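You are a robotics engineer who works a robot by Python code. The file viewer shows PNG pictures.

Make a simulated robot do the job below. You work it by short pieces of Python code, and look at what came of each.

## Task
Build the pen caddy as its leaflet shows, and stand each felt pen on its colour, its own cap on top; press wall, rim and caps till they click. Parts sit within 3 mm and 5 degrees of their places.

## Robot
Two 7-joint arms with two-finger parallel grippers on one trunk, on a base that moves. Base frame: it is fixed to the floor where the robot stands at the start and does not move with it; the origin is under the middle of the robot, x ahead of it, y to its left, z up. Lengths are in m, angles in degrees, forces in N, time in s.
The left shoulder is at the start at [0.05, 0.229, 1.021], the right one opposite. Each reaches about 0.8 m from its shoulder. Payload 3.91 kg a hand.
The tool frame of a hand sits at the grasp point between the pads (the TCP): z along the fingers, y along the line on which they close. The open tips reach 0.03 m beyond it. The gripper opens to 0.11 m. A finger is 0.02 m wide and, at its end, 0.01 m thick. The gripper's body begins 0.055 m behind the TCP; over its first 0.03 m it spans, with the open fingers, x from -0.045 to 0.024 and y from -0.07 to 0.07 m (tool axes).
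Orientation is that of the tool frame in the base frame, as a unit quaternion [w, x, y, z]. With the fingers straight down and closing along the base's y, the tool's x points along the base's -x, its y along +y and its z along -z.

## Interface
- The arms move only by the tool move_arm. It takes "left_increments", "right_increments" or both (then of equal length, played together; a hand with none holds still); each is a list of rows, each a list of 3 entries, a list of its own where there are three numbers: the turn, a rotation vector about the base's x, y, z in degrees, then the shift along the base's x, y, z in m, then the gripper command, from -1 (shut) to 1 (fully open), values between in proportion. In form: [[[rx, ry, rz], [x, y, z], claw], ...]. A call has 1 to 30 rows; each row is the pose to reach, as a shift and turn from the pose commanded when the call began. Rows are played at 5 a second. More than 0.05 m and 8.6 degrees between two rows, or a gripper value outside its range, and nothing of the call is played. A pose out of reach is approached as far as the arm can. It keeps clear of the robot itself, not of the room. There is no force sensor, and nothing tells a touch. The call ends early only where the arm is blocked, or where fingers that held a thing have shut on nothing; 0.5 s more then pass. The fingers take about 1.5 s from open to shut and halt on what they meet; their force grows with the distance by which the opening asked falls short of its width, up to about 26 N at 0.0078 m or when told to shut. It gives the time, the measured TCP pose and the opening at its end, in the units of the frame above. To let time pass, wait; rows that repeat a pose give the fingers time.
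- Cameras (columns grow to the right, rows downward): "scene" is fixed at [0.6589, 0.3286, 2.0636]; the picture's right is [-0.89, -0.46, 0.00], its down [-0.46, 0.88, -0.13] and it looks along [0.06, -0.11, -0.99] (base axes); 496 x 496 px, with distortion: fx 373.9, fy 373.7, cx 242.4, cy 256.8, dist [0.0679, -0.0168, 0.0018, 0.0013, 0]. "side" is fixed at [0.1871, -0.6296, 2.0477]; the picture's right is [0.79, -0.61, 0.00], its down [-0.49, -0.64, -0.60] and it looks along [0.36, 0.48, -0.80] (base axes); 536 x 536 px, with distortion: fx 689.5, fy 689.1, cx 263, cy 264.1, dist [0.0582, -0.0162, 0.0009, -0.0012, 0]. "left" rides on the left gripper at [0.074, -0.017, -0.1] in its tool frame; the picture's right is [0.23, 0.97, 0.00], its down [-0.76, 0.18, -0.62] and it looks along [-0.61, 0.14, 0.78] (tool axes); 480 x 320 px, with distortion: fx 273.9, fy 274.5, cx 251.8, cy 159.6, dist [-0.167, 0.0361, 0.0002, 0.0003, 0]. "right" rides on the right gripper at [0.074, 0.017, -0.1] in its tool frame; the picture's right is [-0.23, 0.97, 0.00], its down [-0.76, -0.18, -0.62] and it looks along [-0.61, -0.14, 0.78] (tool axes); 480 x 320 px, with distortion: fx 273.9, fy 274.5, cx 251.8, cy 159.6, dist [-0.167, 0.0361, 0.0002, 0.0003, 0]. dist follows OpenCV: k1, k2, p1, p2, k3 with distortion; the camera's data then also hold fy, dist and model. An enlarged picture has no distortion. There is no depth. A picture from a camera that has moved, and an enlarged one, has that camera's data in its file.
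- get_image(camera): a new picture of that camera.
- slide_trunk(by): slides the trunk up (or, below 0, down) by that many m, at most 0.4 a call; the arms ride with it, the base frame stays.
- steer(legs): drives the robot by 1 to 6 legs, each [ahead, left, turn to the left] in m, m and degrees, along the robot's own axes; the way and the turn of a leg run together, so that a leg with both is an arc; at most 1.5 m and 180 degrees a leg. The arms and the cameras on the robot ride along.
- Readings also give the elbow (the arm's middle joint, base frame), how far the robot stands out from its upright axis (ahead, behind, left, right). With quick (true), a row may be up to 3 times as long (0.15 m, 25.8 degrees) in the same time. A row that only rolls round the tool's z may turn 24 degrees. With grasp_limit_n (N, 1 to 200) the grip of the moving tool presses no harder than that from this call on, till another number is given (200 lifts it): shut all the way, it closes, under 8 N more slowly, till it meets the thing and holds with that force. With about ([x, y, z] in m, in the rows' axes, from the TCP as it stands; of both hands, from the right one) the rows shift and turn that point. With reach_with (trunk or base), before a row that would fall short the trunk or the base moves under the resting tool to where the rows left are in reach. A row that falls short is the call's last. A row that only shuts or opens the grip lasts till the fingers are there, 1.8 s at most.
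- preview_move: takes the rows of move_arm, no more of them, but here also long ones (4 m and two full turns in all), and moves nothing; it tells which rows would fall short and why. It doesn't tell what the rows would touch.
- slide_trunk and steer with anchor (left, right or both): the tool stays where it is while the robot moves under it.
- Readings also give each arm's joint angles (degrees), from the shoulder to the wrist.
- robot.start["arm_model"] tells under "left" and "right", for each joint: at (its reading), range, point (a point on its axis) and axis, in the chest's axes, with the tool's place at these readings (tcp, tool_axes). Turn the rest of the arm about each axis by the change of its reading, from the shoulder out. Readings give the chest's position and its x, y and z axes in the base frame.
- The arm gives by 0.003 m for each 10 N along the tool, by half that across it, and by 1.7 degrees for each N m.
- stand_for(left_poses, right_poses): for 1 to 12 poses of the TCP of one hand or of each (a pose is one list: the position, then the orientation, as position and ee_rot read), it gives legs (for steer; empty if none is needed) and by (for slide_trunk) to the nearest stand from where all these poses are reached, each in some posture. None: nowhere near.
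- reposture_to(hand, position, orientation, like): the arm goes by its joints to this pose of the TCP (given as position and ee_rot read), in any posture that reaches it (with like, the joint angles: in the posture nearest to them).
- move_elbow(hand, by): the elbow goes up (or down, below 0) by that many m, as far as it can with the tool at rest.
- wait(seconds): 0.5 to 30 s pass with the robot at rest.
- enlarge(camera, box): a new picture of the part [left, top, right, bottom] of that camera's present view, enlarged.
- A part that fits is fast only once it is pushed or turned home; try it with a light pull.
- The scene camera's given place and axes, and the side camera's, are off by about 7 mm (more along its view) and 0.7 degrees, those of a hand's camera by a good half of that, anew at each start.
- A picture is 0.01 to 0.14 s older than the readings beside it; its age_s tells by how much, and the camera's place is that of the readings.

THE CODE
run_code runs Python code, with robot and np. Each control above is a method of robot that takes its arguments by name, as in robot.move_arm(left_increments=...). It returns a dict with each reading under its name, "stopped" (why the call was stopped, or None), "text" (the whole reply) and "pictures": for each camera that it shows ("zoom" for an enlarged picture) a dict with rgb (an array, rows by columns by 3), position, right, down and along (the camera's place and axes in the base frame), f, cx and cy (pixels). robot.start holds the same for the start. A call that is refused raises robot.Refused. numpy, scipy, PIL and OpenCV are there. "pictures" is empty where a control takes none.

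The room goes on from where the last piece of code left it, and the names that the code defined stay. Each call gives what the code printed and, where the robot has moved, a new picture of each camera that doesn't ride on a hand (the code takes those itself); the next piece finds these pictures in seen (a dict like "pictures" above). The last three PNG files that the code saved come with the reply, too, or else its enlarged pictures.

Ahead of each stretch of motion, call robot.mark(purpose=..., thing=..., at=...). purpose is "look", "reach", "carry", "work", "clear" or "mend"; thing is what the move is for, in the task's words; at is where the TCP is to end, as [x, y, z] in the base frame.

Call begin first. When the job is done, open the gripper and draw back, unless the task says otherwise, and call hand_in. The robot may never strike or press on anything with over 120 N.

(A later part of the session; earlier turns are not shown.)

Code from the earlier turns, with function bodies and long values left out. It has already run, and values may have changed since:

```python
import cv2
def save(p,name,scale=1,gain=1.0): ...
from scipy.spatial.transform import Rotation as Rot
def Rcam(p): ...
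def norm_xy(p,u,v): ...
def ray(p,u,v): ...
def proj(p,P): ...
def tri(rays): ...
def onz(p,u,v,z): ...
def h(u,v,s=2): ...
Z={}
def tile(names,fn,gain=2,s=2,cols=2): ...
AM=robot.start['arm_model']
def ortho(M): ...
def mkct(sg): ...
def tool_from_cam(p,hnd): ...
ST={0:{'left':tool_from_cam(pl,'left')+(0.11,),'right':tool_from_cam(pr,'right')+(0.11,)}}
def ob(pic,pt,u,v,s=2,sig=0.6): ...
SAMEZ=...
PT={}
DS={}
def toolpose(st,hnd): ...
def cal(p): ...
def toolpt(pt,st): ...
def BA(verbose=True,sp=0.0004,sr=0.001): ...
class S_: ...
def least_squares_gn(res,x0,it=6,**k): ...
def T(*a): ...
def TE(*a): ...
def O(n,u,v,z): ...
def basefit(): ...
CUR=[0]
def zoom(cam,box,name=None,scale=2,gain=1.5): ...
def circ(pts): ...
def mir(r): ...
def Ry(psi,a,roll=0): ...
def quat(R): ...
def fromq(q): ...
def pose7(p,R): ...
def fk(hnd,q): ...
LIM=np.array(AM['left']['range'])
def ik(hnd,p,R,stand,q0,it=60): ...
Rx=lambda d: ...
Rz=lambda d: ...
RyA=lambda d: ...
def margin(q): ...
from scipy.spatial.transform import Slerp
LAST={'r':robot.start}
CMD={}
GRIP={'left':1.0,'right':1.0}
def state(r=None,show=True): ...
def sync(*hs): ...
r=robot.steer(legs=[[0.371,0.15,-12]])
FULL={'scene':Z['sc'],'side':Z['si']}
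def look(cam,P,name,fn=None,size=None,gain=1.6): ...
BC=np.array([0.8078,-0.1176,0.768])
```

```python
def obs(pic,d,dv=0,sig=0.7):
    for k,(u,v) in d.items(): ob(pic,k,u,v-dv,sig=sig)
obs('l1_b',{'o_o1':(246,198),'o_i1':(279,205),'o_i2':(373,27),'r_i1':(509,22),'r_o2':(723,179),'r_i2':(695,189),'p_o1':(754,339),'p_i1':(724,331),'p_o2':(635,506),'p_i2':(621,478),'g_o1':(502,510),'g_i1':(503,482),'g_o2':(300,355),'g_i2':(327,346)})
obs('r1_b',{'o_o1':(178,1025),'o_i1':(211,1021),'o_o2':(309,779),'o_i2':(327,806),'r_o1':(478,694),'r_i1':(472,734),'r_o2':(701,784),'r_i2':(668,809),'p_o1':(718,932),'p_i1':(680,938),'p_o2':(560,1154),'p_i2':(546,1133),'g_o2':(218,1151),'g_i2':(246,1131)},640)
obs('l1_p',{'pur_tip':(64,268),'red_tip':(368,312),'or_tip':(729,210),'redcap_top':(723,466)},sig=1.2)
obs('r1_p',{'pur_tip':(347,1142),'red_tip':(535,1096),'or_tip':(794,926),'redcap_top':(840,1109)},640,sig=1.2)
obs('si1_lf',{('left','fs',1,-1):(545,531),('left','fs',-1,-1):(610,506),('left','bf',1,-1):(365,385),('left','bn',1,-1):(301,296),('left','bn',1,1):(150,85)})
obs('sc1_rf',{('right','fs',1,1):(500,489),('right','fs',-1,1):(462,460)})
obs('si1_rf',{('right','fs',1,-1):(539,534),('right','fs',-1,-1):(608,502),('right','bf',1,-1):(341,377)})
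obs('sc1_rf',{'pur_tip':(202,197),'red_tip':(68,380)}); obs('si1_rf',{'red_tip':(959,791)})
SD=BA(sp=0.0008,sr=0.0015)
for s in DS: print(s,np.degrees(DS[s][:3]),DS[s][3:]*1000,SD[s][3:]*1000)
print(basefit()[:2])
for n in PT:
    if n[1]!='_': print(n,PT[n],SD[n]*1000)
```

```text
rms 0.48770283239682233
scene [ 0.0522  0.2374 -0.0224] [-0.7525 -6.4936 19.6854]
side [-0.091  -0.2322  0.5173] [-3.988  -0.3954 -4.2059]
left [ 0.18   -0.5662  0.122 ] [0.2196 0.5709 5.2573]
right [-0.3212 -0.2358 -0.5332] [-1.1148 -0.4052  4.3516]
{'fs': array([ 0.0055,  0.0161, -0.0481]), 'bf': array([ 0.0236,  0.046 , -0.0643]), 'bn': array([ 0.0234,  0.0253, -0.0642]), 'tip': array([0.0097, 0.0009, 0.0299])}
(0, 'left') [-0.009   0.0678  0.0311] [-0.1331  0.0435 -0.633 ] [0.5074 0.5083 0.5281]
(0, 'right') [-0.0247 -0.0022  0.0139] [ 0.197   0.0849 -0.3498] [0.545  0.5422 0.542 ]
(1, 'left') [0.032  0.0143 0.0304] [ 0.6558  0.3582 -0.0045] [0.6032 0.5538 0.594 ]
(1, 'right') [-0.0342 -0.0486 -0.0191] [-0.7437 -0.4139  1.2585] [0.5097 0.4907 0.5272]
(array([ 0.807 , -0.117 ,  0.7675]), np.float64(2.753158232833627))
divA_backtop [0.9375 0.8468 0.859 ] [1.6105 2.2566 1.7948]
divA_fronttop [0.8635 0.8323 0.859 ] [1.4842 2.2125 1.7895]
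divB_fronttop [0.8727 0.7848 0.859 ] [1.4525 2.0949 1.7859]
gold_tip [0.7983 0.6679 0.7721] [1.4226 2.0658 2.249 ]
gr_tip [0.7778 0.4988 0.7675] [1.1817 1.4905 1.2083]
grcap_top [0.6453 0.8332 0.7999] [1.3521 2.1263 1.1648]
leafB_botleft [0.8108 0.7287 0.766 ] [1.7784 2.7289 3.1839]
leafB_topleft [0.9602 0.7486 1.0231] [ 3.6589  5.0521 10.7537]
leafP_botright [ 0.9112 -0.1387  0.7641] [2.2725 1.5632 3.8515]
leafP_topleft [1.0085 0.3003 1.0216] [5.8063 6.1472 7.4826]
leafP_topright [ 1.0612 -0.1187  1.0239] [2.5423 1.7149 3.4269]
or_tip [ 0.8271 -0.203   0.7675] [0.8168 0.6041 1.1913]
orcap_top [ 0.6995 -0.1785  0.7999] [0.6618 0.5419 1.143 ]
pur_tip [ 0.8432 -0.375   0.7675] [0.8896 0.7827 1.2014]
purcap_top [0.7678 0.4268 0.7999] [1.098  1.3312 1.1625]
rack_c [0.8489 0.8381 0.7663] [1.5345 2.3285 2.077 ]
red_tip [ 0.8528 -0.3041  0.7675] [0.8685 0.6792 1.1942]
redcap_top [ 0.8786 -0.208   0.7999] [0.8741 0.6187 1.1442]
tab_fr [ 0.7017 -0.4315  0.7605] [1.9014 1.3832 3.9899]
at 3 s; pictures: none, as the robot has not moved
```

```python
def g_of(w): return float(np.clip(w/0.055-1,-1,1))
def ang(Ra,Rb): return np.degrees(np.linalg.norm(Rot.from_matrix(Ra@Rb.T).as_rotvec()))
def plan(hnd,wps,n=None,v=0.04,om=7.5,smooth=2):
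    """wps: list of (pos,R,opening or None[,speed factor])"""
    R0,p0=CMD[hnd]; P=[p0]; Rs=[R0]; G=[GRIP[hnd]]; S=[0.]
    for w in wps:
        p=np.array(w[0],float); R=w[1] if w[1] is not None else Rs[-1]; g=G[-1] if w[2] is None else g_of(w[2]); k=w[3] if len(w)>3 else 1
        S.append(S[-1]+max(np.linalg.norm(p-P[-1])/v/k,ang(R,Rs[-1])/om/max(k,0.4),0.3)); P.append(p); Rs.append(R); G.append(g)
    L=S[-1]; m=int(np.ceil(L+1)) if L>1.5 else int(np.ceil(L))
    if n: m=max(m,n)
    wt=np.ones(m)
    if m>2: wt[0]=wt[-1]=0.5
    s=np.r_[0,np.minimum(np.cumsum(wt)/wt.sum()*L,L)]
    P=np.array(P); pp=np.array([np.interp(s,S,P[:,i]) for i in range(3)]).T; gg=np.interp(s,S,G)
    qq=Slerp(S,Rot.from_matrix(np.array(Rs)))(s).as_quat()
    for i in range(1,len(qq)):
        if qq[i]@qq[i-1]<0: qq[i]*=-1
    if len(wps)>1:
        for k in range(smooth):
            pp[1:-1]=0.25*pp[:-2]+0.5*pp[1:-1]+0.25*pp[2:]; qq[1:-1]=0.25*qq[:-2]+0.5*qq[1:-1]+0.25*qq[2:]
    return [(pp[i],Rot.from_quat(qq[i]).as_matrix(),float(gg[i])) for i in range(1,len(s))]
def torows(hnd,tr):
    R0,p0=CMD[hnd]
    return [[[float(a) for a in np.degrees(Rot.from_matrix(R@R0.T).as_rotvec())],[float(a) for a in p-p0],g] for p,R,g in tr]
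def both(L=None,R=None,**k):
    d={}
    if L: d['left']=plan('left',L,**k)
    if R: d['right']=plan('right',R,**k)
    n=max(len(t) for t in d.values())
    for hnd,w in(('left',L),('right',R)):
        if w and len(d[hnd])<n: d[hnd]=plan(hnd,w,**{**k,'n':n})
    return d
def prev(d):
    n=len(next(iter(d.values()))); idx=np.unique(np.round(np.linspace(0,n-1,min(n,30))).astype(int))
    r=robot.preview_move(**{hnd+'_increments':torows(hnd,[t[i] for i in idx]) for hnd,t in d.items()}); print(n,'rows;',r['text']); return r
def run(d,show=True,pics=True,**k):
    n=len(next(iter(d.values()))); nch=int(np.ceil(n/30)); cuts=np.round(np.linspace(0,n,nch+1)).astype(int)
    for a,b in zip(cuts[:-1],cuts[1:]):
        r=robot.move_arm(**{hnd+'_increments':torows(hnd,t[a:b]) for hnd,t in d.items()},**k); LAST['r']=r
        for hnd,t in d.items(): CMD[hnd]=(t[b-1][1],t[b-1][0]); GRIP[hnd]=t[b-1][2]
        if r['stopped']:
            print('STOPPED',r['text']); state(r); raise RuntimeError('stopped')
    if pics: state(r,show)
    return r
def grip(hnd,w,**k):
    R,p=CMD[hnd]; return run({hnd:[(p,R,g_of(w))]},**k)
def simq(hnd,tr,every=3):
    r=LAST['r']; q=np.array(r[hnd+'_joint angles']); st=(0.382,0.111,-12,r['chest position'][2])
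    for i,(p,R,g) in enumerate(tr):
        q,e,el=ik(hnd,p,R,st,q,14)
        if i%every==0 or i==len(tr)-1: print(i,p,np.round(q),round(e,4),el)
for hnd in CMD: R,t,w=toolpose(1,hnd); CMD[hnd]=(Ry(168,0),t)
gB=np.array([0.8727,0.7848,0.859]); RB=Ry(11,45)
preB=gB-0.06*RB[:,2]
d=both(L=[([0.81,0.28,1.05],Ry(-120,5),0.08),([0.82,0.53,1.01],Ry(-50,22),0.05),([0.80,0.745,0.945],Ry(3,42),0.03),(preB,RB,0.026,0.6)],
       R=[([0.75,-0.32,1.0],Ry(85,0),0.07),([0.78,-0.37,0.97],Ry(0,0),0.03)])
prev(d); simq('left',d['left']); simq('right',d['right'],6)
```

```text
31 rows; left hand would fall short: row 25 (row 25: joint 6, 7 at its end (1 is at the shoulder); short by 0.018 m and 206.0 degrees; another posture of the arm reaches the last pose; with reach_with the robot looks for a place from which the rows are in reach)
0 [0.7947 0.0591 1.0815] [ 120.   17.  -84.   83.  -62.  107. -103.] 0.0 [0.7489 0.3401 1.1738]
3 [0.7994 0.1269 1.0719] [127.  30. -95.  93. -55. 101. -89.] 0.0 [0.7254 0.4115 1.1889]
6 [0.8044 0.1992 1.0615] [ 131.   42. -100.  100.  -54.  100.  -73.] 0.0 [0.6999 0.4767 1.1775]
9 [0.8092 0.2719 1.051 ] [ 132.   55. -102.  105.  -57.  103.  -59.] 0.0 [0.6708 0.5331 1.1482]
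12 [0.8127 0.3476 1.0392] [ 131.   70. -100.  107.  -61.  105.  -47.] 0.0 [0.6307 0.5836 1.1007]
15 [0.8158 0.4242 1.0269] [127.  83. -94. 106. -67. 107. -38.] 0.0 [0.586  0.6143 1.0538]
18 [0.8186 0.5008 1.0145] [119.  93. -85. 102. -73. 106. -32.] 0.0 [0.5434 0.6284 1.0237]
21 [0.8152 0.5817 0.9943] [109. 104. -77.  98. -78.  97. -28.] 0.0 [0.4876 0.6348 1.0074]
24 [0.8074 0.6655 0.969 ] [100. 114. -76.  95. -80.  81. -24.] 0.0 [0.4321 0.6314 1.0067]
27 [0.8065 0.7416 0.9399] [ 97. 119. -82.  89. -82.  64. -17.] 0.0 [0.4092 0.6272 1.0093]
30 [0.8311 0.7767 0.9014] [ 93. 116. -89.  84. -84.  50. -12.] 0.0 [0.4245 0.6305 1.0154]
0 [ 0.7017 -0.253   1.0193] [ -21.  130.   37.  108.  -52.   87. -139.] 0.0 [ 0.423  -0.3658  1.2116]
6 [ 0.7216 -0.2806  1.0114] [ -24.  130.   35.  102.  -53.   87. -112.] 0.0 [ 0.4338 -0.3677  1.2065]
12 [ 0.7421 -0.309   1.0032] [-27. 132.  32.  96. -53.  85. -84.] 0.0 [ 0.4468 -0.3639  1.2075]
18 [ 0.7573 -0.3321  0.9927] [-30. 133.  30.  91. -53.  84. -55.] 0.0 [ 0.4589 -0.3628  1.2044]
24 [ 0.7691 -0.3519  0.9809] [-33. 134.  30.  86. -53.  82. -26.] 0.0 [ 0.4699 -0.3632  1.1989]
30 [ 0.78 -0.37  0.97] [-36. 134.  29.  82. -53.  82.   2.] 0.0 [ 0.481 -0.364  1.192]
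at 3 s; pictures: scene, side
```

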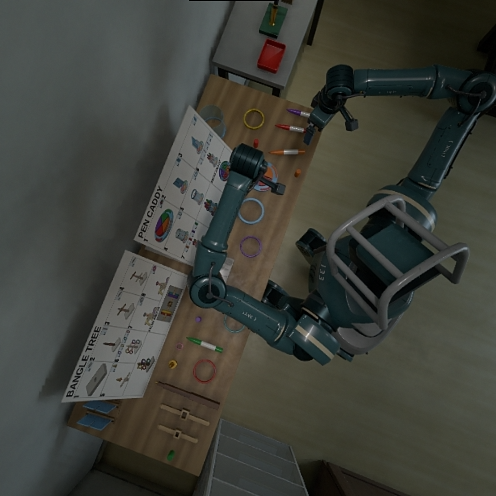

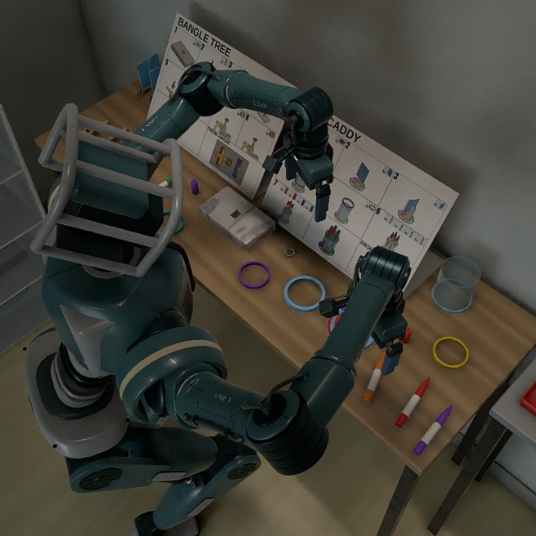

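```python
def torows(hnd,tr):
    R0,p0=CMD[hnd]; rows=[]; last=np.zeros(3)
    for p,R,g in tr:
        v=np.degrees(Rot.from_matrix(R@R0.T).as_rotvec()); n=np.linalg.norm(v)
        if n>90:
            v2=v*(n-360)/n
            if np.linalg.norm(v2-last)<np.linalg.norm(v-last): v=v2
        last=v; rows.append([[float(a) for a in v],[float(a) for a in p-p0],g])
    return rows
d=both(L=[([0.81,0.28,1.05],Ry(-120,5),0.08),([0.82,0.53,1.01],Ry(-50,22),0.05),([0.80,0.745,0.945],Ry(3,42),0.03),(preB,RB,0.026,0.6)],
       R=[([0.75,-0.32,1.0],Ry(85,0),0.07),([0.78,-0.37,0.97],Ry(0,0),0.03)],om=8)
prev(d);
```

```text
29 rows; every row is in reach
at 3 s; pictures: scene, side
```

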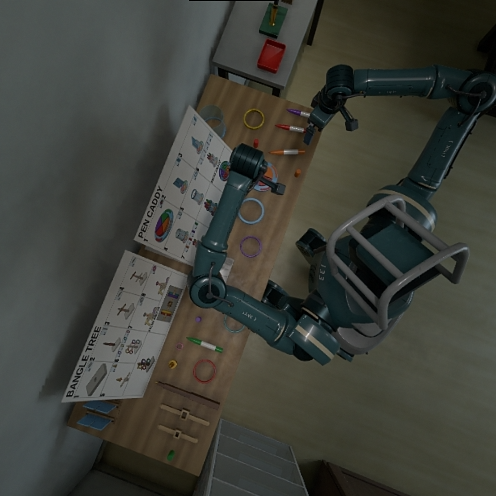

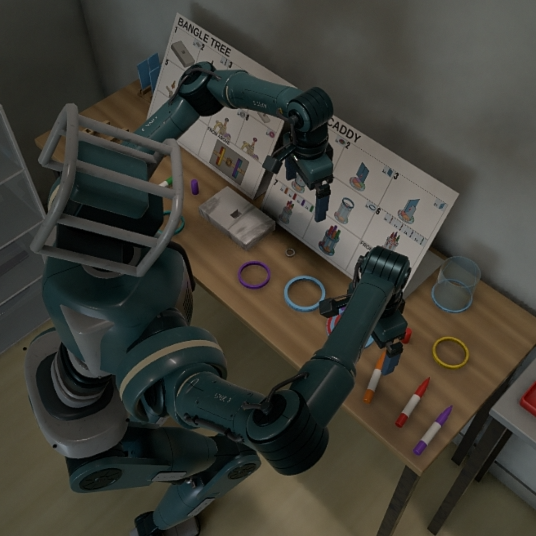

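```python
run(d)
n=CUR[0]
look('left',gB+[0.03,0.02,-0.02],'l2_a',size=260); tile(['l2','l2_a'],'a.png',gain=1.6)
look('scene',gB,'sc2_a','b.png',gain=2.5); look('side',gB+[-0.04,0,0.03],'si2_a','c.png',gain=2.5);
```

```text
2 left [0.8317 0.7779 0.9007] read [0.8317, 0.7771, 0.9012] dR [-0.03  0.04  0.16] w 0.0267 q [ 142.  119. -107.   84. -107.   72.  -14.] el [0.4624, 0.6146, 0.9132]
    vs cmd mm [ 0.6  1.2 -0.7] deg [-0.19 -0.21 -0.08]
2 right [ 0.7797 -0.3696  0.9701] read [0.7814, -0.37, 0.9705] dR [-0.01  0.18 -0.02] w 0.0302 q [-34. 136.  25.  82. -50.  80.   0.] el [0.4822, -0.3542, 1.2027]
    vs cmd mm [-0.3  0.4  0.1] deg [ 0.23  0.05 -0.09]
stopped None robot [0.3811, 0.1146, -12.3] chest [0.3826, 0.1112, 1.0221]
at 9 s; pictures: scene, side, a.png, b.png, c.png
```

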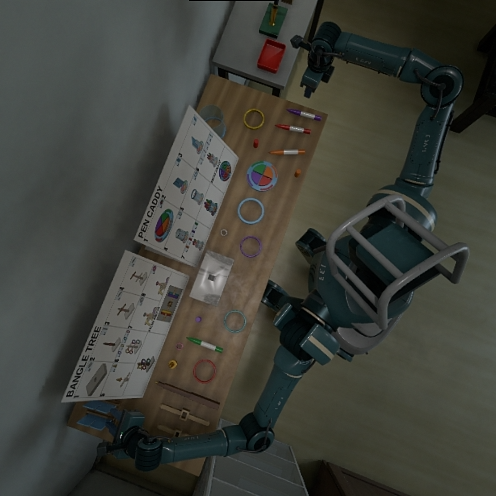

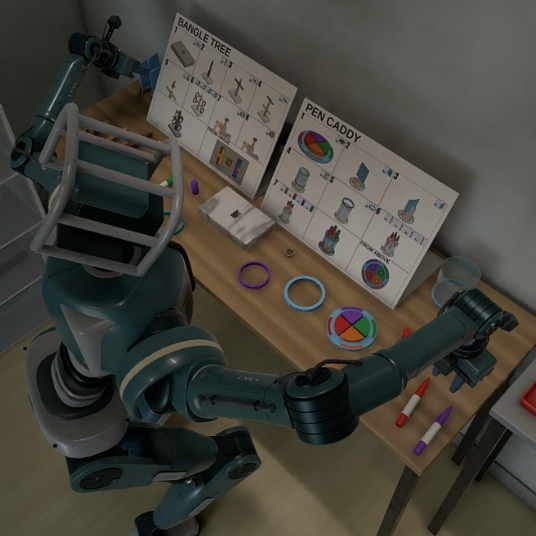

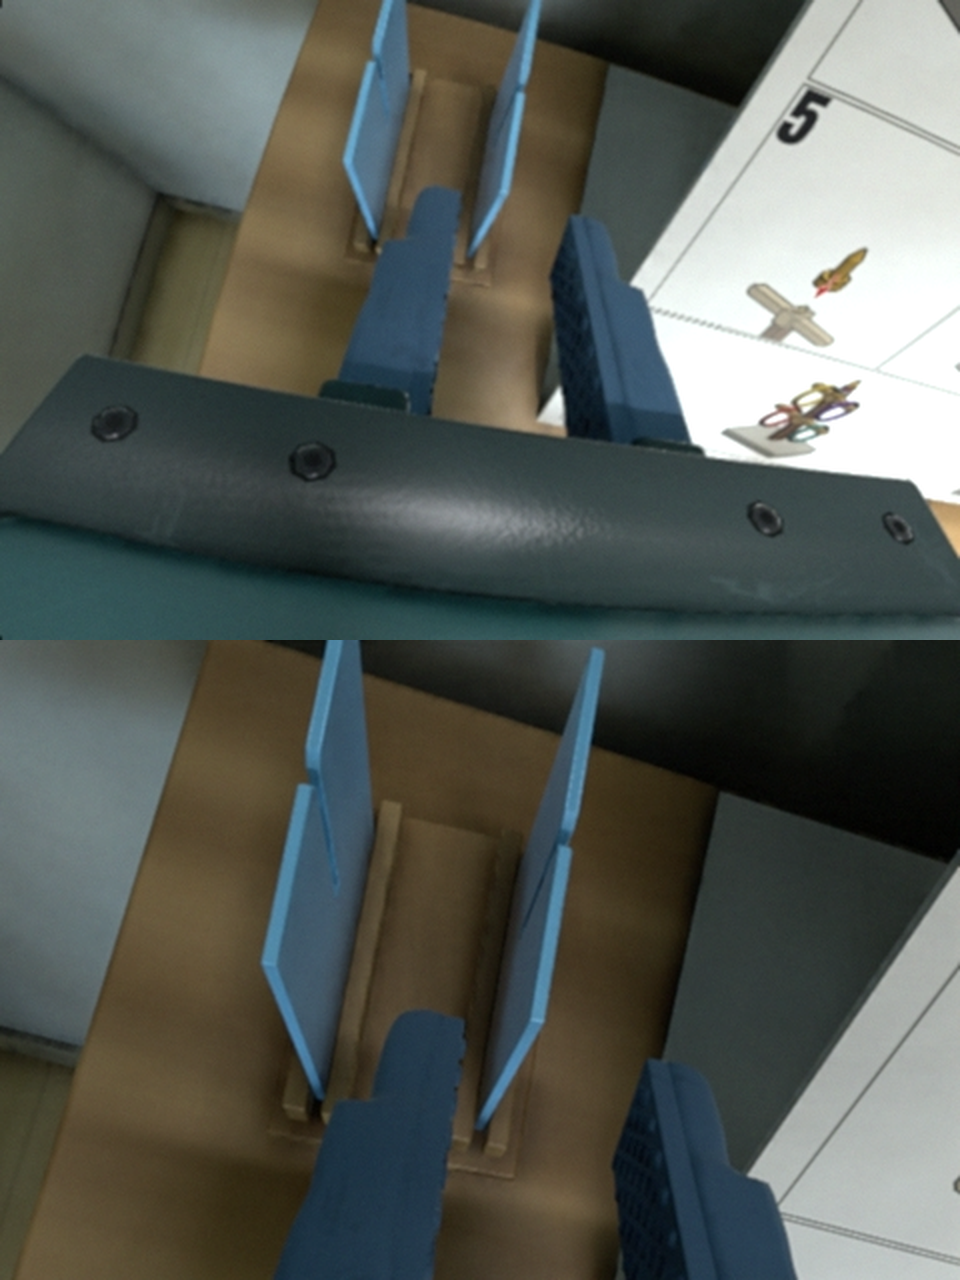

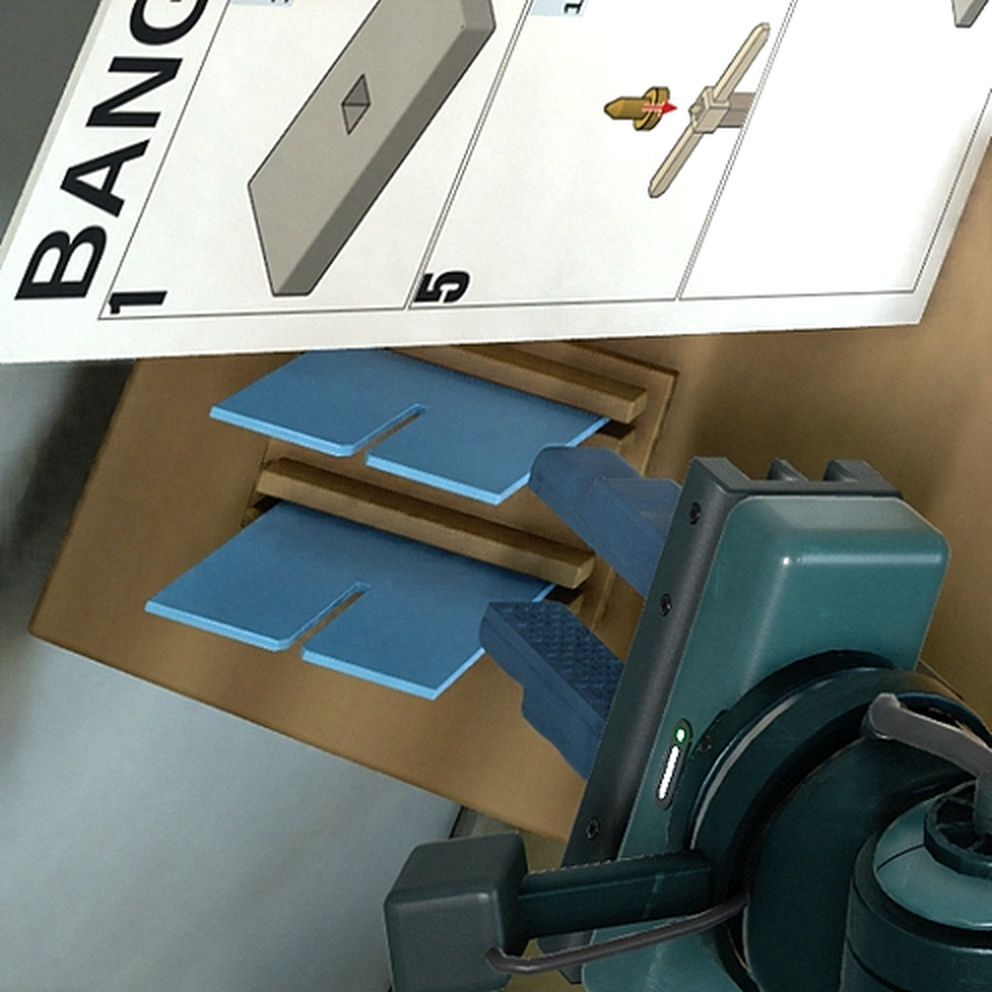

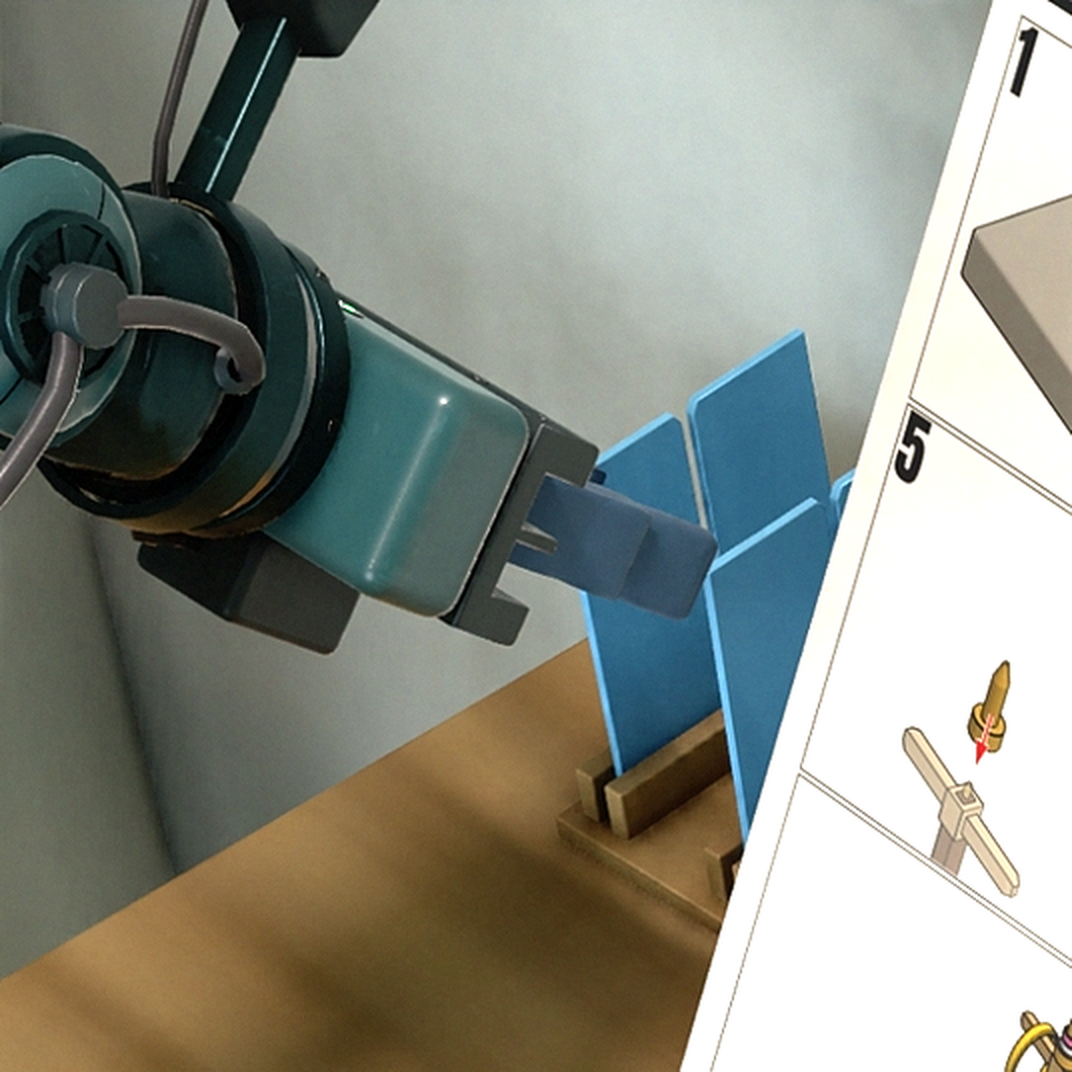

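```python
obs('l2_a',{'divA_fronttop':(270,965),'divB_fronttop':(539,1020),'divB_backtop':(598,650),'rack_c2':(514,1177)},640,sig=1)
obs('sc2_a',{'divA_fronttop':(434,695),'divA_backtop':(147,606),'divB_fronttop':(498,500),'divB_backtop':(211,412),'rack_c2':(678,371),('left','bf',1,1):(695,513),('left','bn',1,1):(666,605),('left','bn',1,-1):(593,829)})
obs('si2_a',{'divA_backtop':(801,332),'divB_fronttop':(708,574)})
SAMEZ[2].append('divB_backtop')
SD=BA(sp=0.0008,sr=0.002)
for s in DS: print(s,np.degrees(DS[s][:3]),DS[s][3:]*1000,SD[s][3:]*1000)
print(basefit()[:2])
for n in PT:
    if n[:3] in('div','rac'): print(n,PT[n],SD[n]*1000)
print('A low',TE(('l2_a',319,1098-640),('sc2_a',555,587),('si2_a',618,776)),'B low',TE(('l2_a',481,1128-640),('sc2_a',607,421)))
print('thick',np.linalg.norm(O('l2_a',543,930-640,0.859)-O('l2_a',558,933-640,0.859)))
print('slot end',TE(('l2_a',337,890-640),('sc2_a',362,586)))
def fkw(hnd,r=None):
    r=r or LAST['r']; R,t,_,_=fk(hnd,r[hnd+'_joint angles']); Rb=Rz(-12.0); return Rb@R,Rb@t+[0.3822,0.1111,1.0215]
print('tool',toolpose(2,'left')[1],'fk',fkw('left')[1],fkw('right')[1],'cmd',CMD['left'][1])
```

```text
rms 0.48120944995966314
scene [ 0.0626  0.2481 -0.0853] [-1.0162 -5.5857 18.7047]
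side [-0.0934 -0.2675  0.4727] [-3.4736 -0.5044 -5.3362]
left [ 0.1629 -0.5646  0.1135] [0.211  0.4739 5.1859]
right [-0.3127 -0.2218 -0.5464] [-1.1425 -0.458   4.2832]
{'fs': array([ 0.0055,  0.0162, -0.0481]), 'bf': array([ 0.0236,  0.0461, -0.0642]), 'bn': array([ 0.0234,  0.0253, -0.0642]), 'tip': array([0.0097, 0.0009, 0.03  ])}
(0, 'left') [-0.011   0.0836  0.0748] [-0.5247  0.1801 -0.6208] [0.431  0.4514 0.5159]
(0, 'right') [-0.0313 -0.0059  0.0403] [ 0.089  -0.1602 -0.3088] [0.5106 0.5207 0.5172]
(1, 'left') [0.0455 0.0221 0.0735] [0.5696 0.8176 0.1146] [0.4898 0.4617 0.5717]
(1, 'right') [-0.0437 -0.0522  0.0109] [-0.5791 -0.2989  1.2408] [0.4751 0.473  0.4987]
(2, 'left') [ 0.0487  0.0128 -0.0005] [ 0.4206 -0.3957 -0.1682] [0.6873 0.7333 0.6993]
(array([ 0.8071, -0.1167,  0.7671]), np.float64(2.807312902038227))
divA_backtop [0.9366 0.8479 0.8588] [0.9354 0.9039 1.1426]
divA_fronttop [0.8626 0.8333 0.8589] [0.8701 0.8569 1.1391]
divB_fronttop [0.8719 0.7857 0.8589] [0.8454 0.8008 1.1194]
rack_c [0.848  0.8393 0.7661] [0.9824 1.128  1.509 ]
divB_backtop [0.9461 0.8005 0.8588] [0.9648 0.8399 1.1294]
rack_c2 [0.8631 0.7732 0.7587] [0.9343 0.9225 2.1279]
A low (array([0.8609, 0.8297, 0.7782]), array([0.9, 0.6, 0.4])) B low (array([0.8704, 0.7876, 0.774 ]), array([0.7, 0.7]))
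thick 0.002849006433477619
slot end (array([0.9007, 0.8389, 0.8115]), array([0., 0.]))
tool [0.8321 0.7775 0.9006] fk [0.831  0.7764 0.9002] [ 0.7802 -0.37    0.9706] cmd [0.8311 0.7767 0.9014]
at 9 s; pictures: none, as the robot has not moved
```

```python
CHZ=[1.0213]
def fkw(hnd,r=None):
    r=r or LAST['r']; R,t,_,_=fk(hnd,r[hnd+'_joint angles']); Rb=Rz(-12.0); return Rb@R,Rb@t+[0.3823,0.1112,CHZ[0]]
def state(r=None,show=True):
    if r is not None: LAST['r']=r
    r=LAST['r']; n=max(ST)+1; CUR[0]=n; ST[n]={}
    if abs(r['chest position'][2]-CHZ[0])>0.0025: print('TRUNK MOVED'); CHZ[0]=r['chest position'][2]
    for hnd in('left','right'):
        p=robot.get_image(camera=hnd)['pictures'][hnd]; p['cam']=hnd; p['st']=n; Z[hnd[0]+str(n)]=p
        Rc,tc=tool_from_cam(p,hnd); Rf,tf=fkw(hnd,r); Rr,tr=fromq(r[hnd+'_ee_rot']),np.array(r[hnd+'_position'])
        R=ortho(Rc+3*Rf+Rr); t=(tc+3*tf+tr)/5
        ST[n][hnd]=(R,t,r[hnd+'_gripper_width'])
        if show is True or show==hnd:
            print(n,hnd,t,'w',r[hnd+'_gripper_width'],'q',np.round(r[hnd+'_joint angles']),'el',r[hnd+'_elbow'])
            c=CMD[hnd][1]
            print('    vs cmd mm: fk',np.round((tf-c)*1000,1),'cam',np.round((tc-c)*1000,1),'read',np.round((tr-c)*1000,1),'deg',np.round(np.degrees(Rot.from_matrix(R@CMD[hnd][0].T).as_rotvec()),2))
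    if show: print('stopped',r['stopped'],'chest',r['chest position'],r['trunk travel left (down, up)'])
gB=np.array([0.8713,0.7866,0.8595]); RB=Ry(11.2,45)
run(both(L=[(gB,RB,0.02,0.5)]),pics=False)
grip('left',0,show='left')
n=CUR[0]
look('left',gB+[0.03,0.0,-0.02],f'l{n}_a',size=260); tile([f'l{n}',f'l{n}_a'],'a.png',gain=1.6)
look('scene',gB+[0.03,0,0],f'sc{n}_a','b.png',gain=2.5); look('side',gB+[0,0,0.0],f'si{n}_a','c.png',gain=2.5);
```

```text
3 left [0.8707 0.787  0.8584] w 0.0018 q [ 145.  115. -120.   75. -105.   62.  -15.] el [0.484, 0.6177, 0.9225]
    vs cmd mm: fk [-0.8  0.2 -1.6] cam [-0.2  0.1 -1.3] read [-0.4  1.4  0.5] deg [-0.28  0.07  0.16]
stopped None chest [0.3826, 0.1113, 1.0222] [-0.241, 0.262]
at 11 s; pictures: scene, side, a.png, b.png, c.png
```

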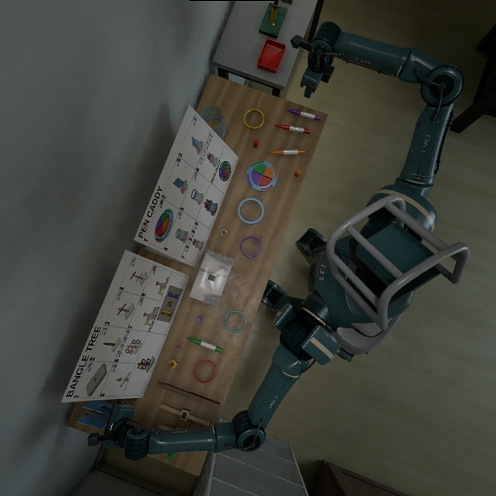

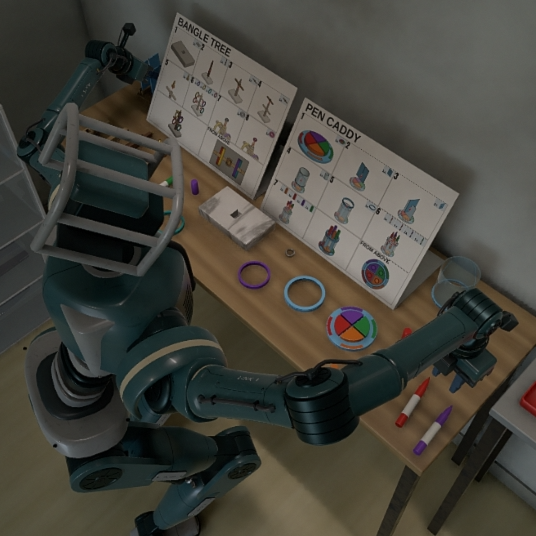

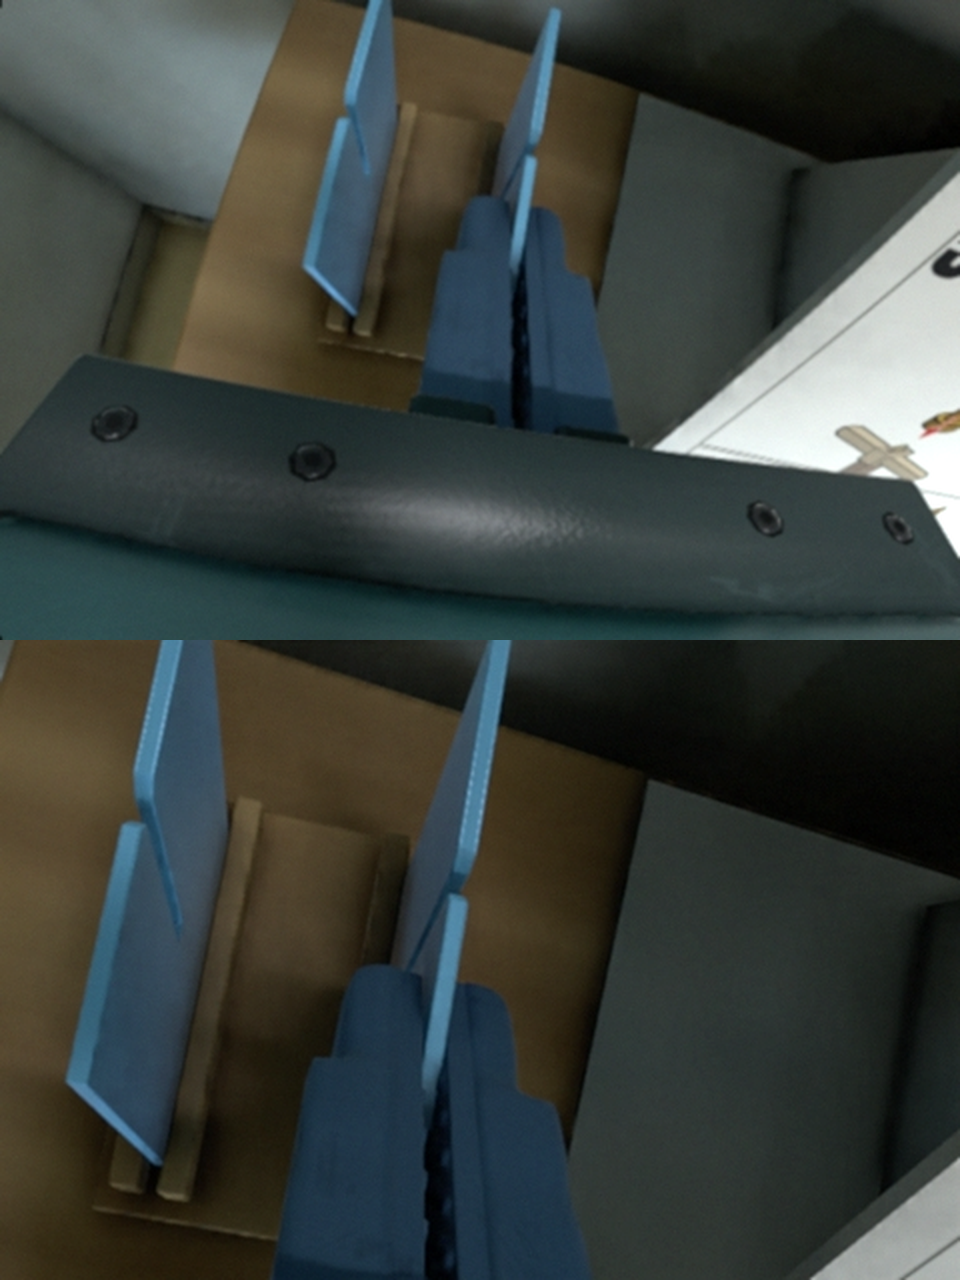

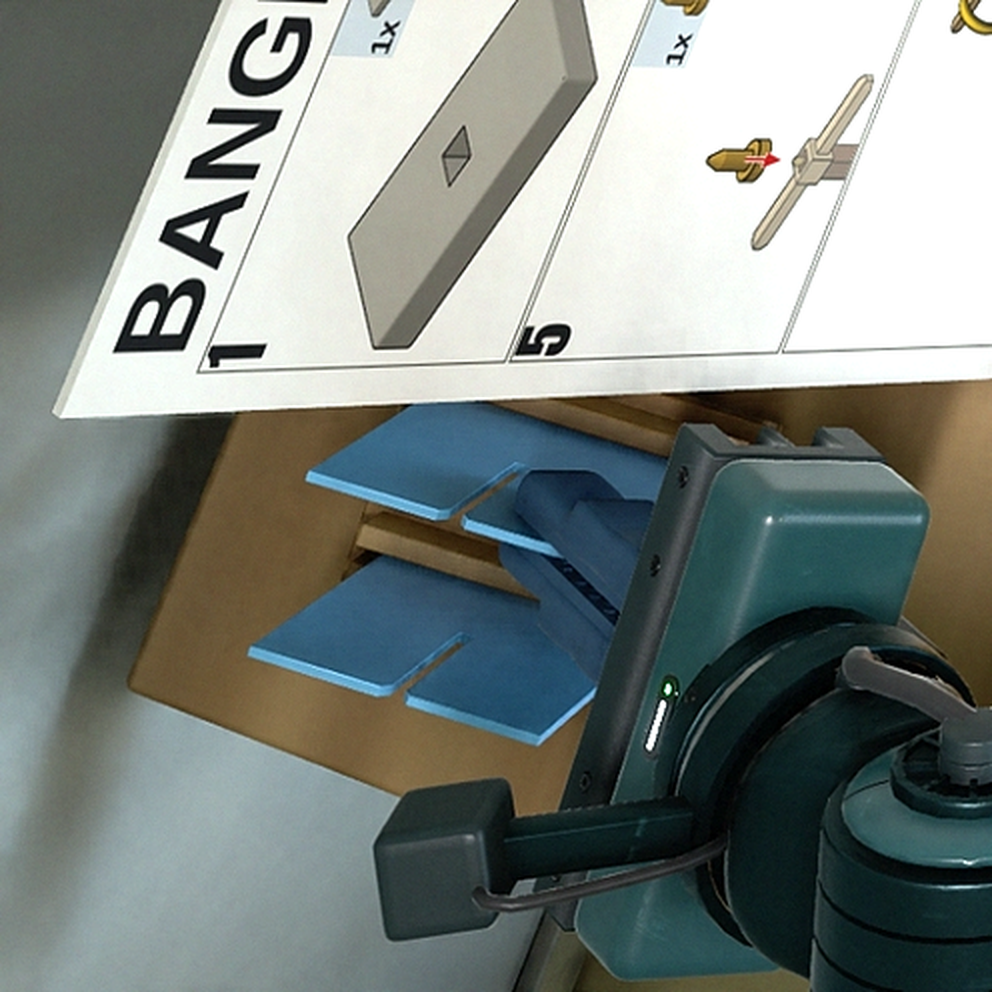

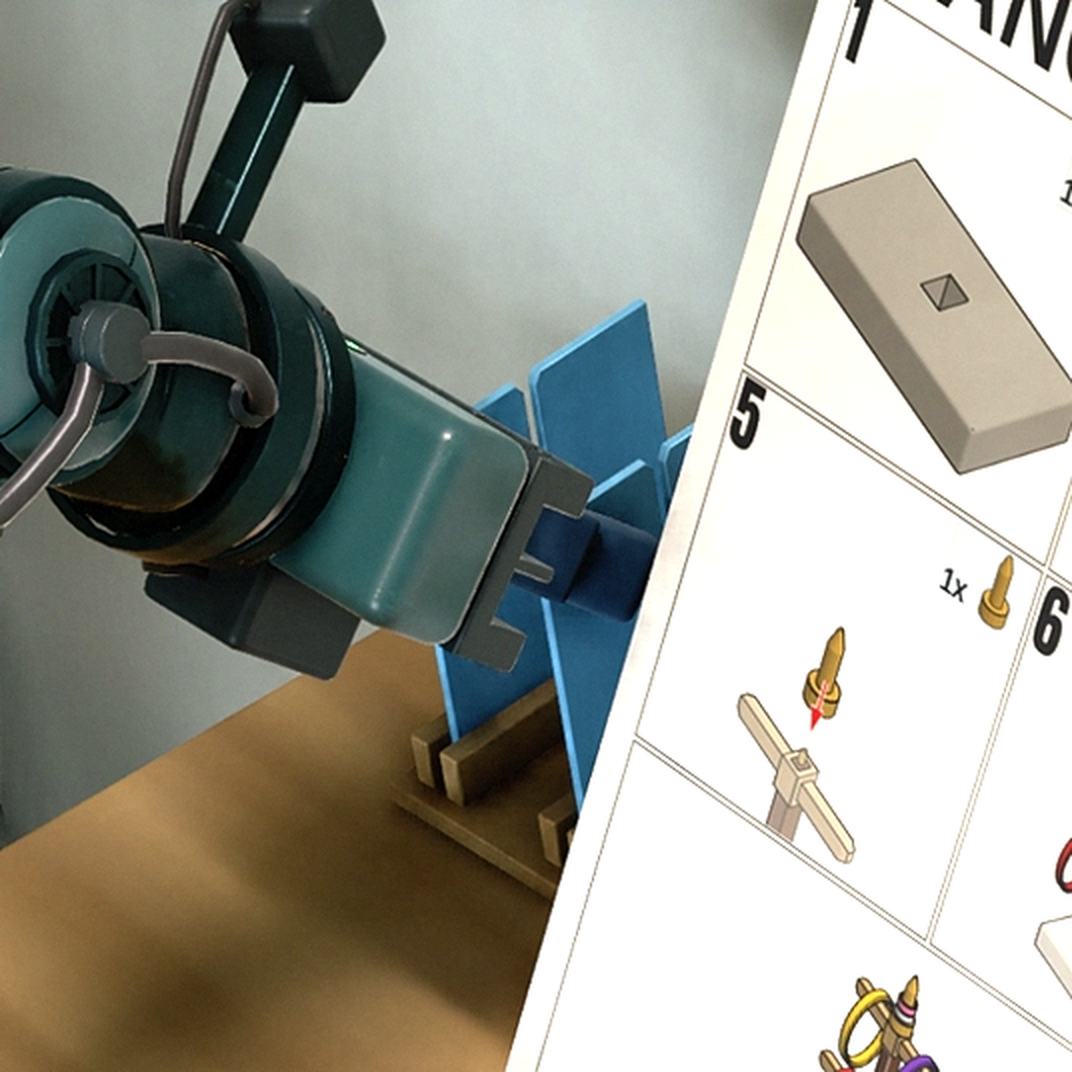

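```python
def iktrack(hnd,tr,q,W=np.ones(7),kn=0,pw=5,zc=None):
    Rb=Rz(-12); o=np.array([0.3823,0.1112,zc or CHZ[0]]); q=np.array(q,float); mid=LIM.mean(1); half=(LIM[:,1]-LIM[:,0])/2; out=[]
    for p,R,g in tr:
        p=Rb.T@(p-o); R=Rb.T@R
        for k in range(5):
            Rt,t,pts,axs=fk(hnd,q); e=np.r_[p-t,0.3*cv2.Rodrigues(R@Rt.T)[0].ravel()]
            J=np.vstack([np.cross(axs,t-pts).T,0.3*axs.T]); Jp=(J*W).T@np.linalg.inv((J*W)@J.T+1e-5*np.eye(6))
            dq=Jp@e*(0.5 if k==0 else 1)+(np.eye(7)-Jp@J)@(-((q-mid)/half)**pw*kn*(k<2))
            q=np.clip(q+np.degrees(dq),LIM[:,0],LIM[:,1])
        out.append((q.copy(),np.linalg.norm(e),pts@Rb.T+o))
    return out
for kn,pw in[(0,1),(0.02,1),(0.1,5)]:
    print(kn,[np.round(iktrack(hh,d[hh],AM[hh]['at'],kn=kn,pw=pw)[-1][0]) for hh in d])
# obstacle model
ut=Rz(7.35)
def boxpts(x,y,z,n=3): return np.array([[a,b,c] for a in np.linspace(*x,n) for b in np.linspace(*y,n) for c in np.linspace(*z,n)])
def handpts(hnd,w):
    sg=1 if hnd=='right' else -1
    P=[boxpts((-.024,.024),(-.058,.058),(-.1,-.055),5),boxpts((-.048,-.024),(-.022,.022),(-.11,-.065)),boxpts((.055,.098),(sg*.017-.022,sg*.017+.022),(-.135,-.088)),boxpts((-.04,.04),(-.04,.04),(-.22,-.1))]
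    for s in(1,-1): P+= [boxpts((-.01,.01),(s*w/2,s*(w/2+.01)),(.01,.03)),boxpts((-.011,.011),(s*w/2,s*(w/2+.016)),(-.055,.01))]
    return np.vstack(P)
LEAF=[(np.array([0.9112,-0.1387,0.76]),0,0.425),(np.array([0.8108,0.7287,0.76]),-0.425,0)]
CYL={'redcap':(0.8786,-0.208,0.009,0.80),'orcap':(0.6995,-0.1785,0.009,0.80),'purcap':(0.7678,0.4268,0.009,0.80),'grcap':(0.6453,0.8332,0.009,0.80),'finial':(0.777,0.592,0.015,0.812),'wall':(1.042,-0.191,0.045,0.855),'marble':(0.80,0.28,0.1,0.79),'hub1':(0.667,0.71,0.02,0.785),'hub2':(0.66,0.77,0.02,0.785)}
def clearance(P):
    out={}
    for i,(o,a,b) in enumerate(LEAF):
        Q=(P-o)@ut; D=np.stack([-(Q[:,0]*0.866-Q[:,2]*0.5),a-Q[:,1],Q[:,1]-b,Q[:,2]-0.265],1)
        out['leaf%d'%i]=np.where((D>0).any(1),np.linalg.norm(np.maximum(D,0),axis=1),D.max(1)).min()
    Q=(P-[0.7017,-0.4315,0.76])@ut; D=np.stack([-Q[:,0],-Q[:,1],Q[:,1]-1.3,Q[:,2]],1); out['table']=np.where((D>0).any(1),np.linalg.norm(np.maximum(D,0),axis=1),D.max(1)).min()
    out['room']=(0.45-Q[:,0]).min()
    for k,(x,y,r,z) in CYL.items():
        D=np.stack([np.hypot(P[:,0]-x,P[:,1]-y)-r,P[:,2]-z],1); out[k]=np.where((D>0).any(1),np.linalg.norm(np.maximum(D,0),axis=1),D.max(1)).min()
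    return out
HELD={'left':None,'right':None}
def check(d,every=4,lim=0.04,pv=True):
    for hnd,tr in d.items():
        best={}
        for i,(p,R,g) in enumerate(tr):
            for nm,P in(('hand',handpts(hnd,(g+1)*0.055 if HELD[hnd] is None else ST[CUR[0]][hnd][2])),('held',HELD[hnd])):
                if P is None: continue
                for k,v in clearance(P@R.T+p).items():
                    if v<best.get((nm,k),(lim,))[0]: best[(nm,k)]=(round(float(v),4),i)
        print(hnd,best)
        for i,(q,e,pts) in enumerate(iktrack(hnd,tr,LAST['r'][hnd+'_joint angles'])):
            if i%every==0 or i==len(tr)-1: print('  ',i,tr[i][0],np.round(q),round(e,3),'el',np.round(pts[3],3))
    if pv: prev(d)
HELD['left']=boxpts((0,.076),(-.0015,.0015),(-.094,0))@Ry(0,45)
BC,BA_=basefit()[:2]; R1=Ry(BA_-90,45); u1=Rz(BA_-90)[:,0]
p1=BC-0.0385*u1+[0,0,0.094]
dd=both(L=[(gB+[0,0,0.04],RB,None,0.5),(gB+[-0.03,-0.004,0.08],RB,None),([0.775,0.75,0.97],Ry(0,45),None),([0.80,0.5,0.975],Ry(-35,45),None),([0.815,0.2,0.96],Ry(-68,45),None),(p1+[0,0.03,0.065],R1,None),(p1+[0,0,0.02],R1,None,0.5)])
check(dd)
```

```text
0 [array([ 123.,  117., -100.,   84.,  -98.,   63.,  -12.]), array([-30., 147.,   9.,  82., -34.,  72.,  -9.])]
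0.02 [array([ 93., 116., -89.,  84., -83.,  50., -12.]), array([-30., 147.,   9.,  82., -34.,  72.,  -9.])]
0.1 [array([115., 116., -97.,  84., -94.,  59., -11.]), array([-34., 138.,  23.,  82., -49.,  79.,  -1.])]
left {('hand', 'leaf1'): (0.0328, 0), ('held', 'table'): (0.0191, 0), ('held', 'leaf1'): (0.0091, 5)}
   0 [0.8707 0.7865 0.8731] [ 145.  114. -118.   75. -105.   64.  -15.] 0.0 el [0.485 0.621 0.926]
   4 [0.8075 0.7622 0.9542] [ 143.  118.  -97.   86. -104.   84.  -19.] 0.0 el [0.464 0.618 0.919]
   8 [0.7868 0.6321 0.9724] [144. 123. -96. 106. -91.  94. -19.] 0.0 el [0.451 0.609 0.898]
   12 [0.8007 0.4782 0.9734] [ 146.  118. -107.  122.  -81.   87.  -13.] 0.0 el [0.472 0.616 0.912]
   16 [0.8088 0.324  0.9662] [ 146.   99. -123.  132.  -76.   67.   -6.] 0.0 el [0.533 0.629 0.987]
   20 [0.8134 0.17   0.9555] [ 136.   65. -127.  129.  -71.   38.   -1.] 0.0 el [0.644 0.569 1.119]
   24 [0.8078 0.0174 0.9348] [ 123.   34. -119.  116.  -69.   26.    2.] 0.0 el [0.735 0.432 1.16 ]
   28 [ 0.8053 -0.0709  0.8922] [ 114.   17. -118.  102.  -70.   22.    0.] 0.0 el [0.767 0.341 1.137]
   29 [ 0.8053 -0.0782  0.8811] [ 113.   16. -119.  101.  -71.   21.    1.] 0.0 el [0.769 0.331 1.133]
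30 rows; every row is in reach
at 11 s; pictures: scene, side
```

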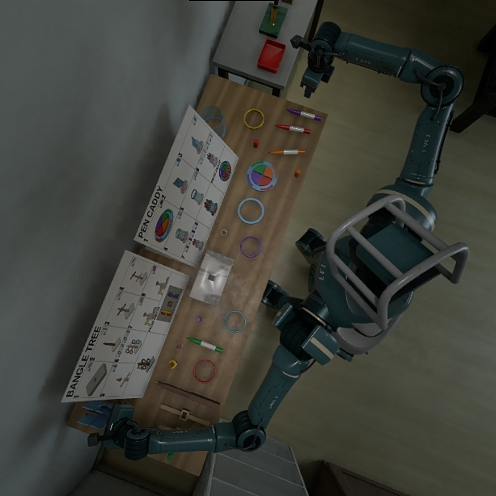

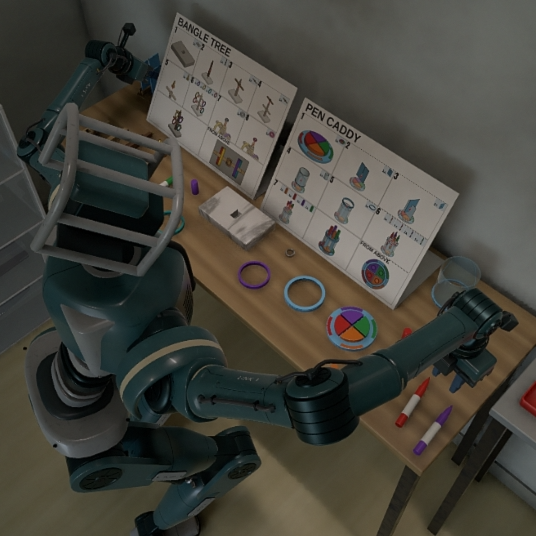

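```python
dd=both(L=[(gB+[0,0,0.04],RB,None,0.5),(gB+[-0.04,-0.006,0.075],RB,None),([0.755,0.768,0.965],Ry(2,45),None),([0.795,0.5,0.975],Ry(-35,45),None),([0.815,0.2,0.96],Ry(-68,45),None),(p1+[0,0.03,0.06],R1,None),(p1+[0,0,0.018],R1,None,0.5)],v=0.043)
check(dd,every=100,pv=False)
robot.mark(purpose='carry',thing='first divider',at=[float(v) for v in p1])
run(dd,show='left')
def views(hnd,P,size=200,g=(1.5,2.2,1.8),Ph=None):
    n=CUR[0]; a=hnd[0]
    look(hnd,P if Ph is None else Ph,f'{a}{n}_a',size=size); tile([f'{a}{n}',f'{a}{n}_a'],'a.png',gain=g[0])
    look('scene',P,f'sc{n}_a','b.png',gain=g[1]); look('side',P,f'si{n}_a','c.png',gain=g[2])
views('left',BC+[0,0,0.05],Ph=BC)
```

```text
left {('hand', 'leaf1'): (0.0327, 0), ('held', 'table'): (0.0203, 0), ('held', 'leaf1'): (0.0246, 5)}
   0 [0.8701 0.7864 0.8743] [ 145.  114. -117.   75. -105.   64.  -15.] 0.0 el [0.485 0.621 0.927]
   27 [ 0.8053 -0.0782  0.8791] [ 113.   16. -118.  101.  -72.   21.    2.] 0.0 el [0.769 0.331 1.131]
4 left [ 0.8053 -0.0786  0.8786] w 0.0018 q [ 111.   17. -116.  101.  -75.   23.    4.] el [0.7742, 0.3371, 1.1223]
    vs cmd mm: fk [-0.3 -0.4 -0.2] cam [ 0.3  0.2 -0.9] read [ 0.8 -0.7 -1.4] deg [-0.25  0.2   0.05]
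stopped None chest [0.3828, 0.1113, 1.0214] [-0.241, 0.262]
at 17 s; pictures: scene, side, a.png, b.png, c.png
```

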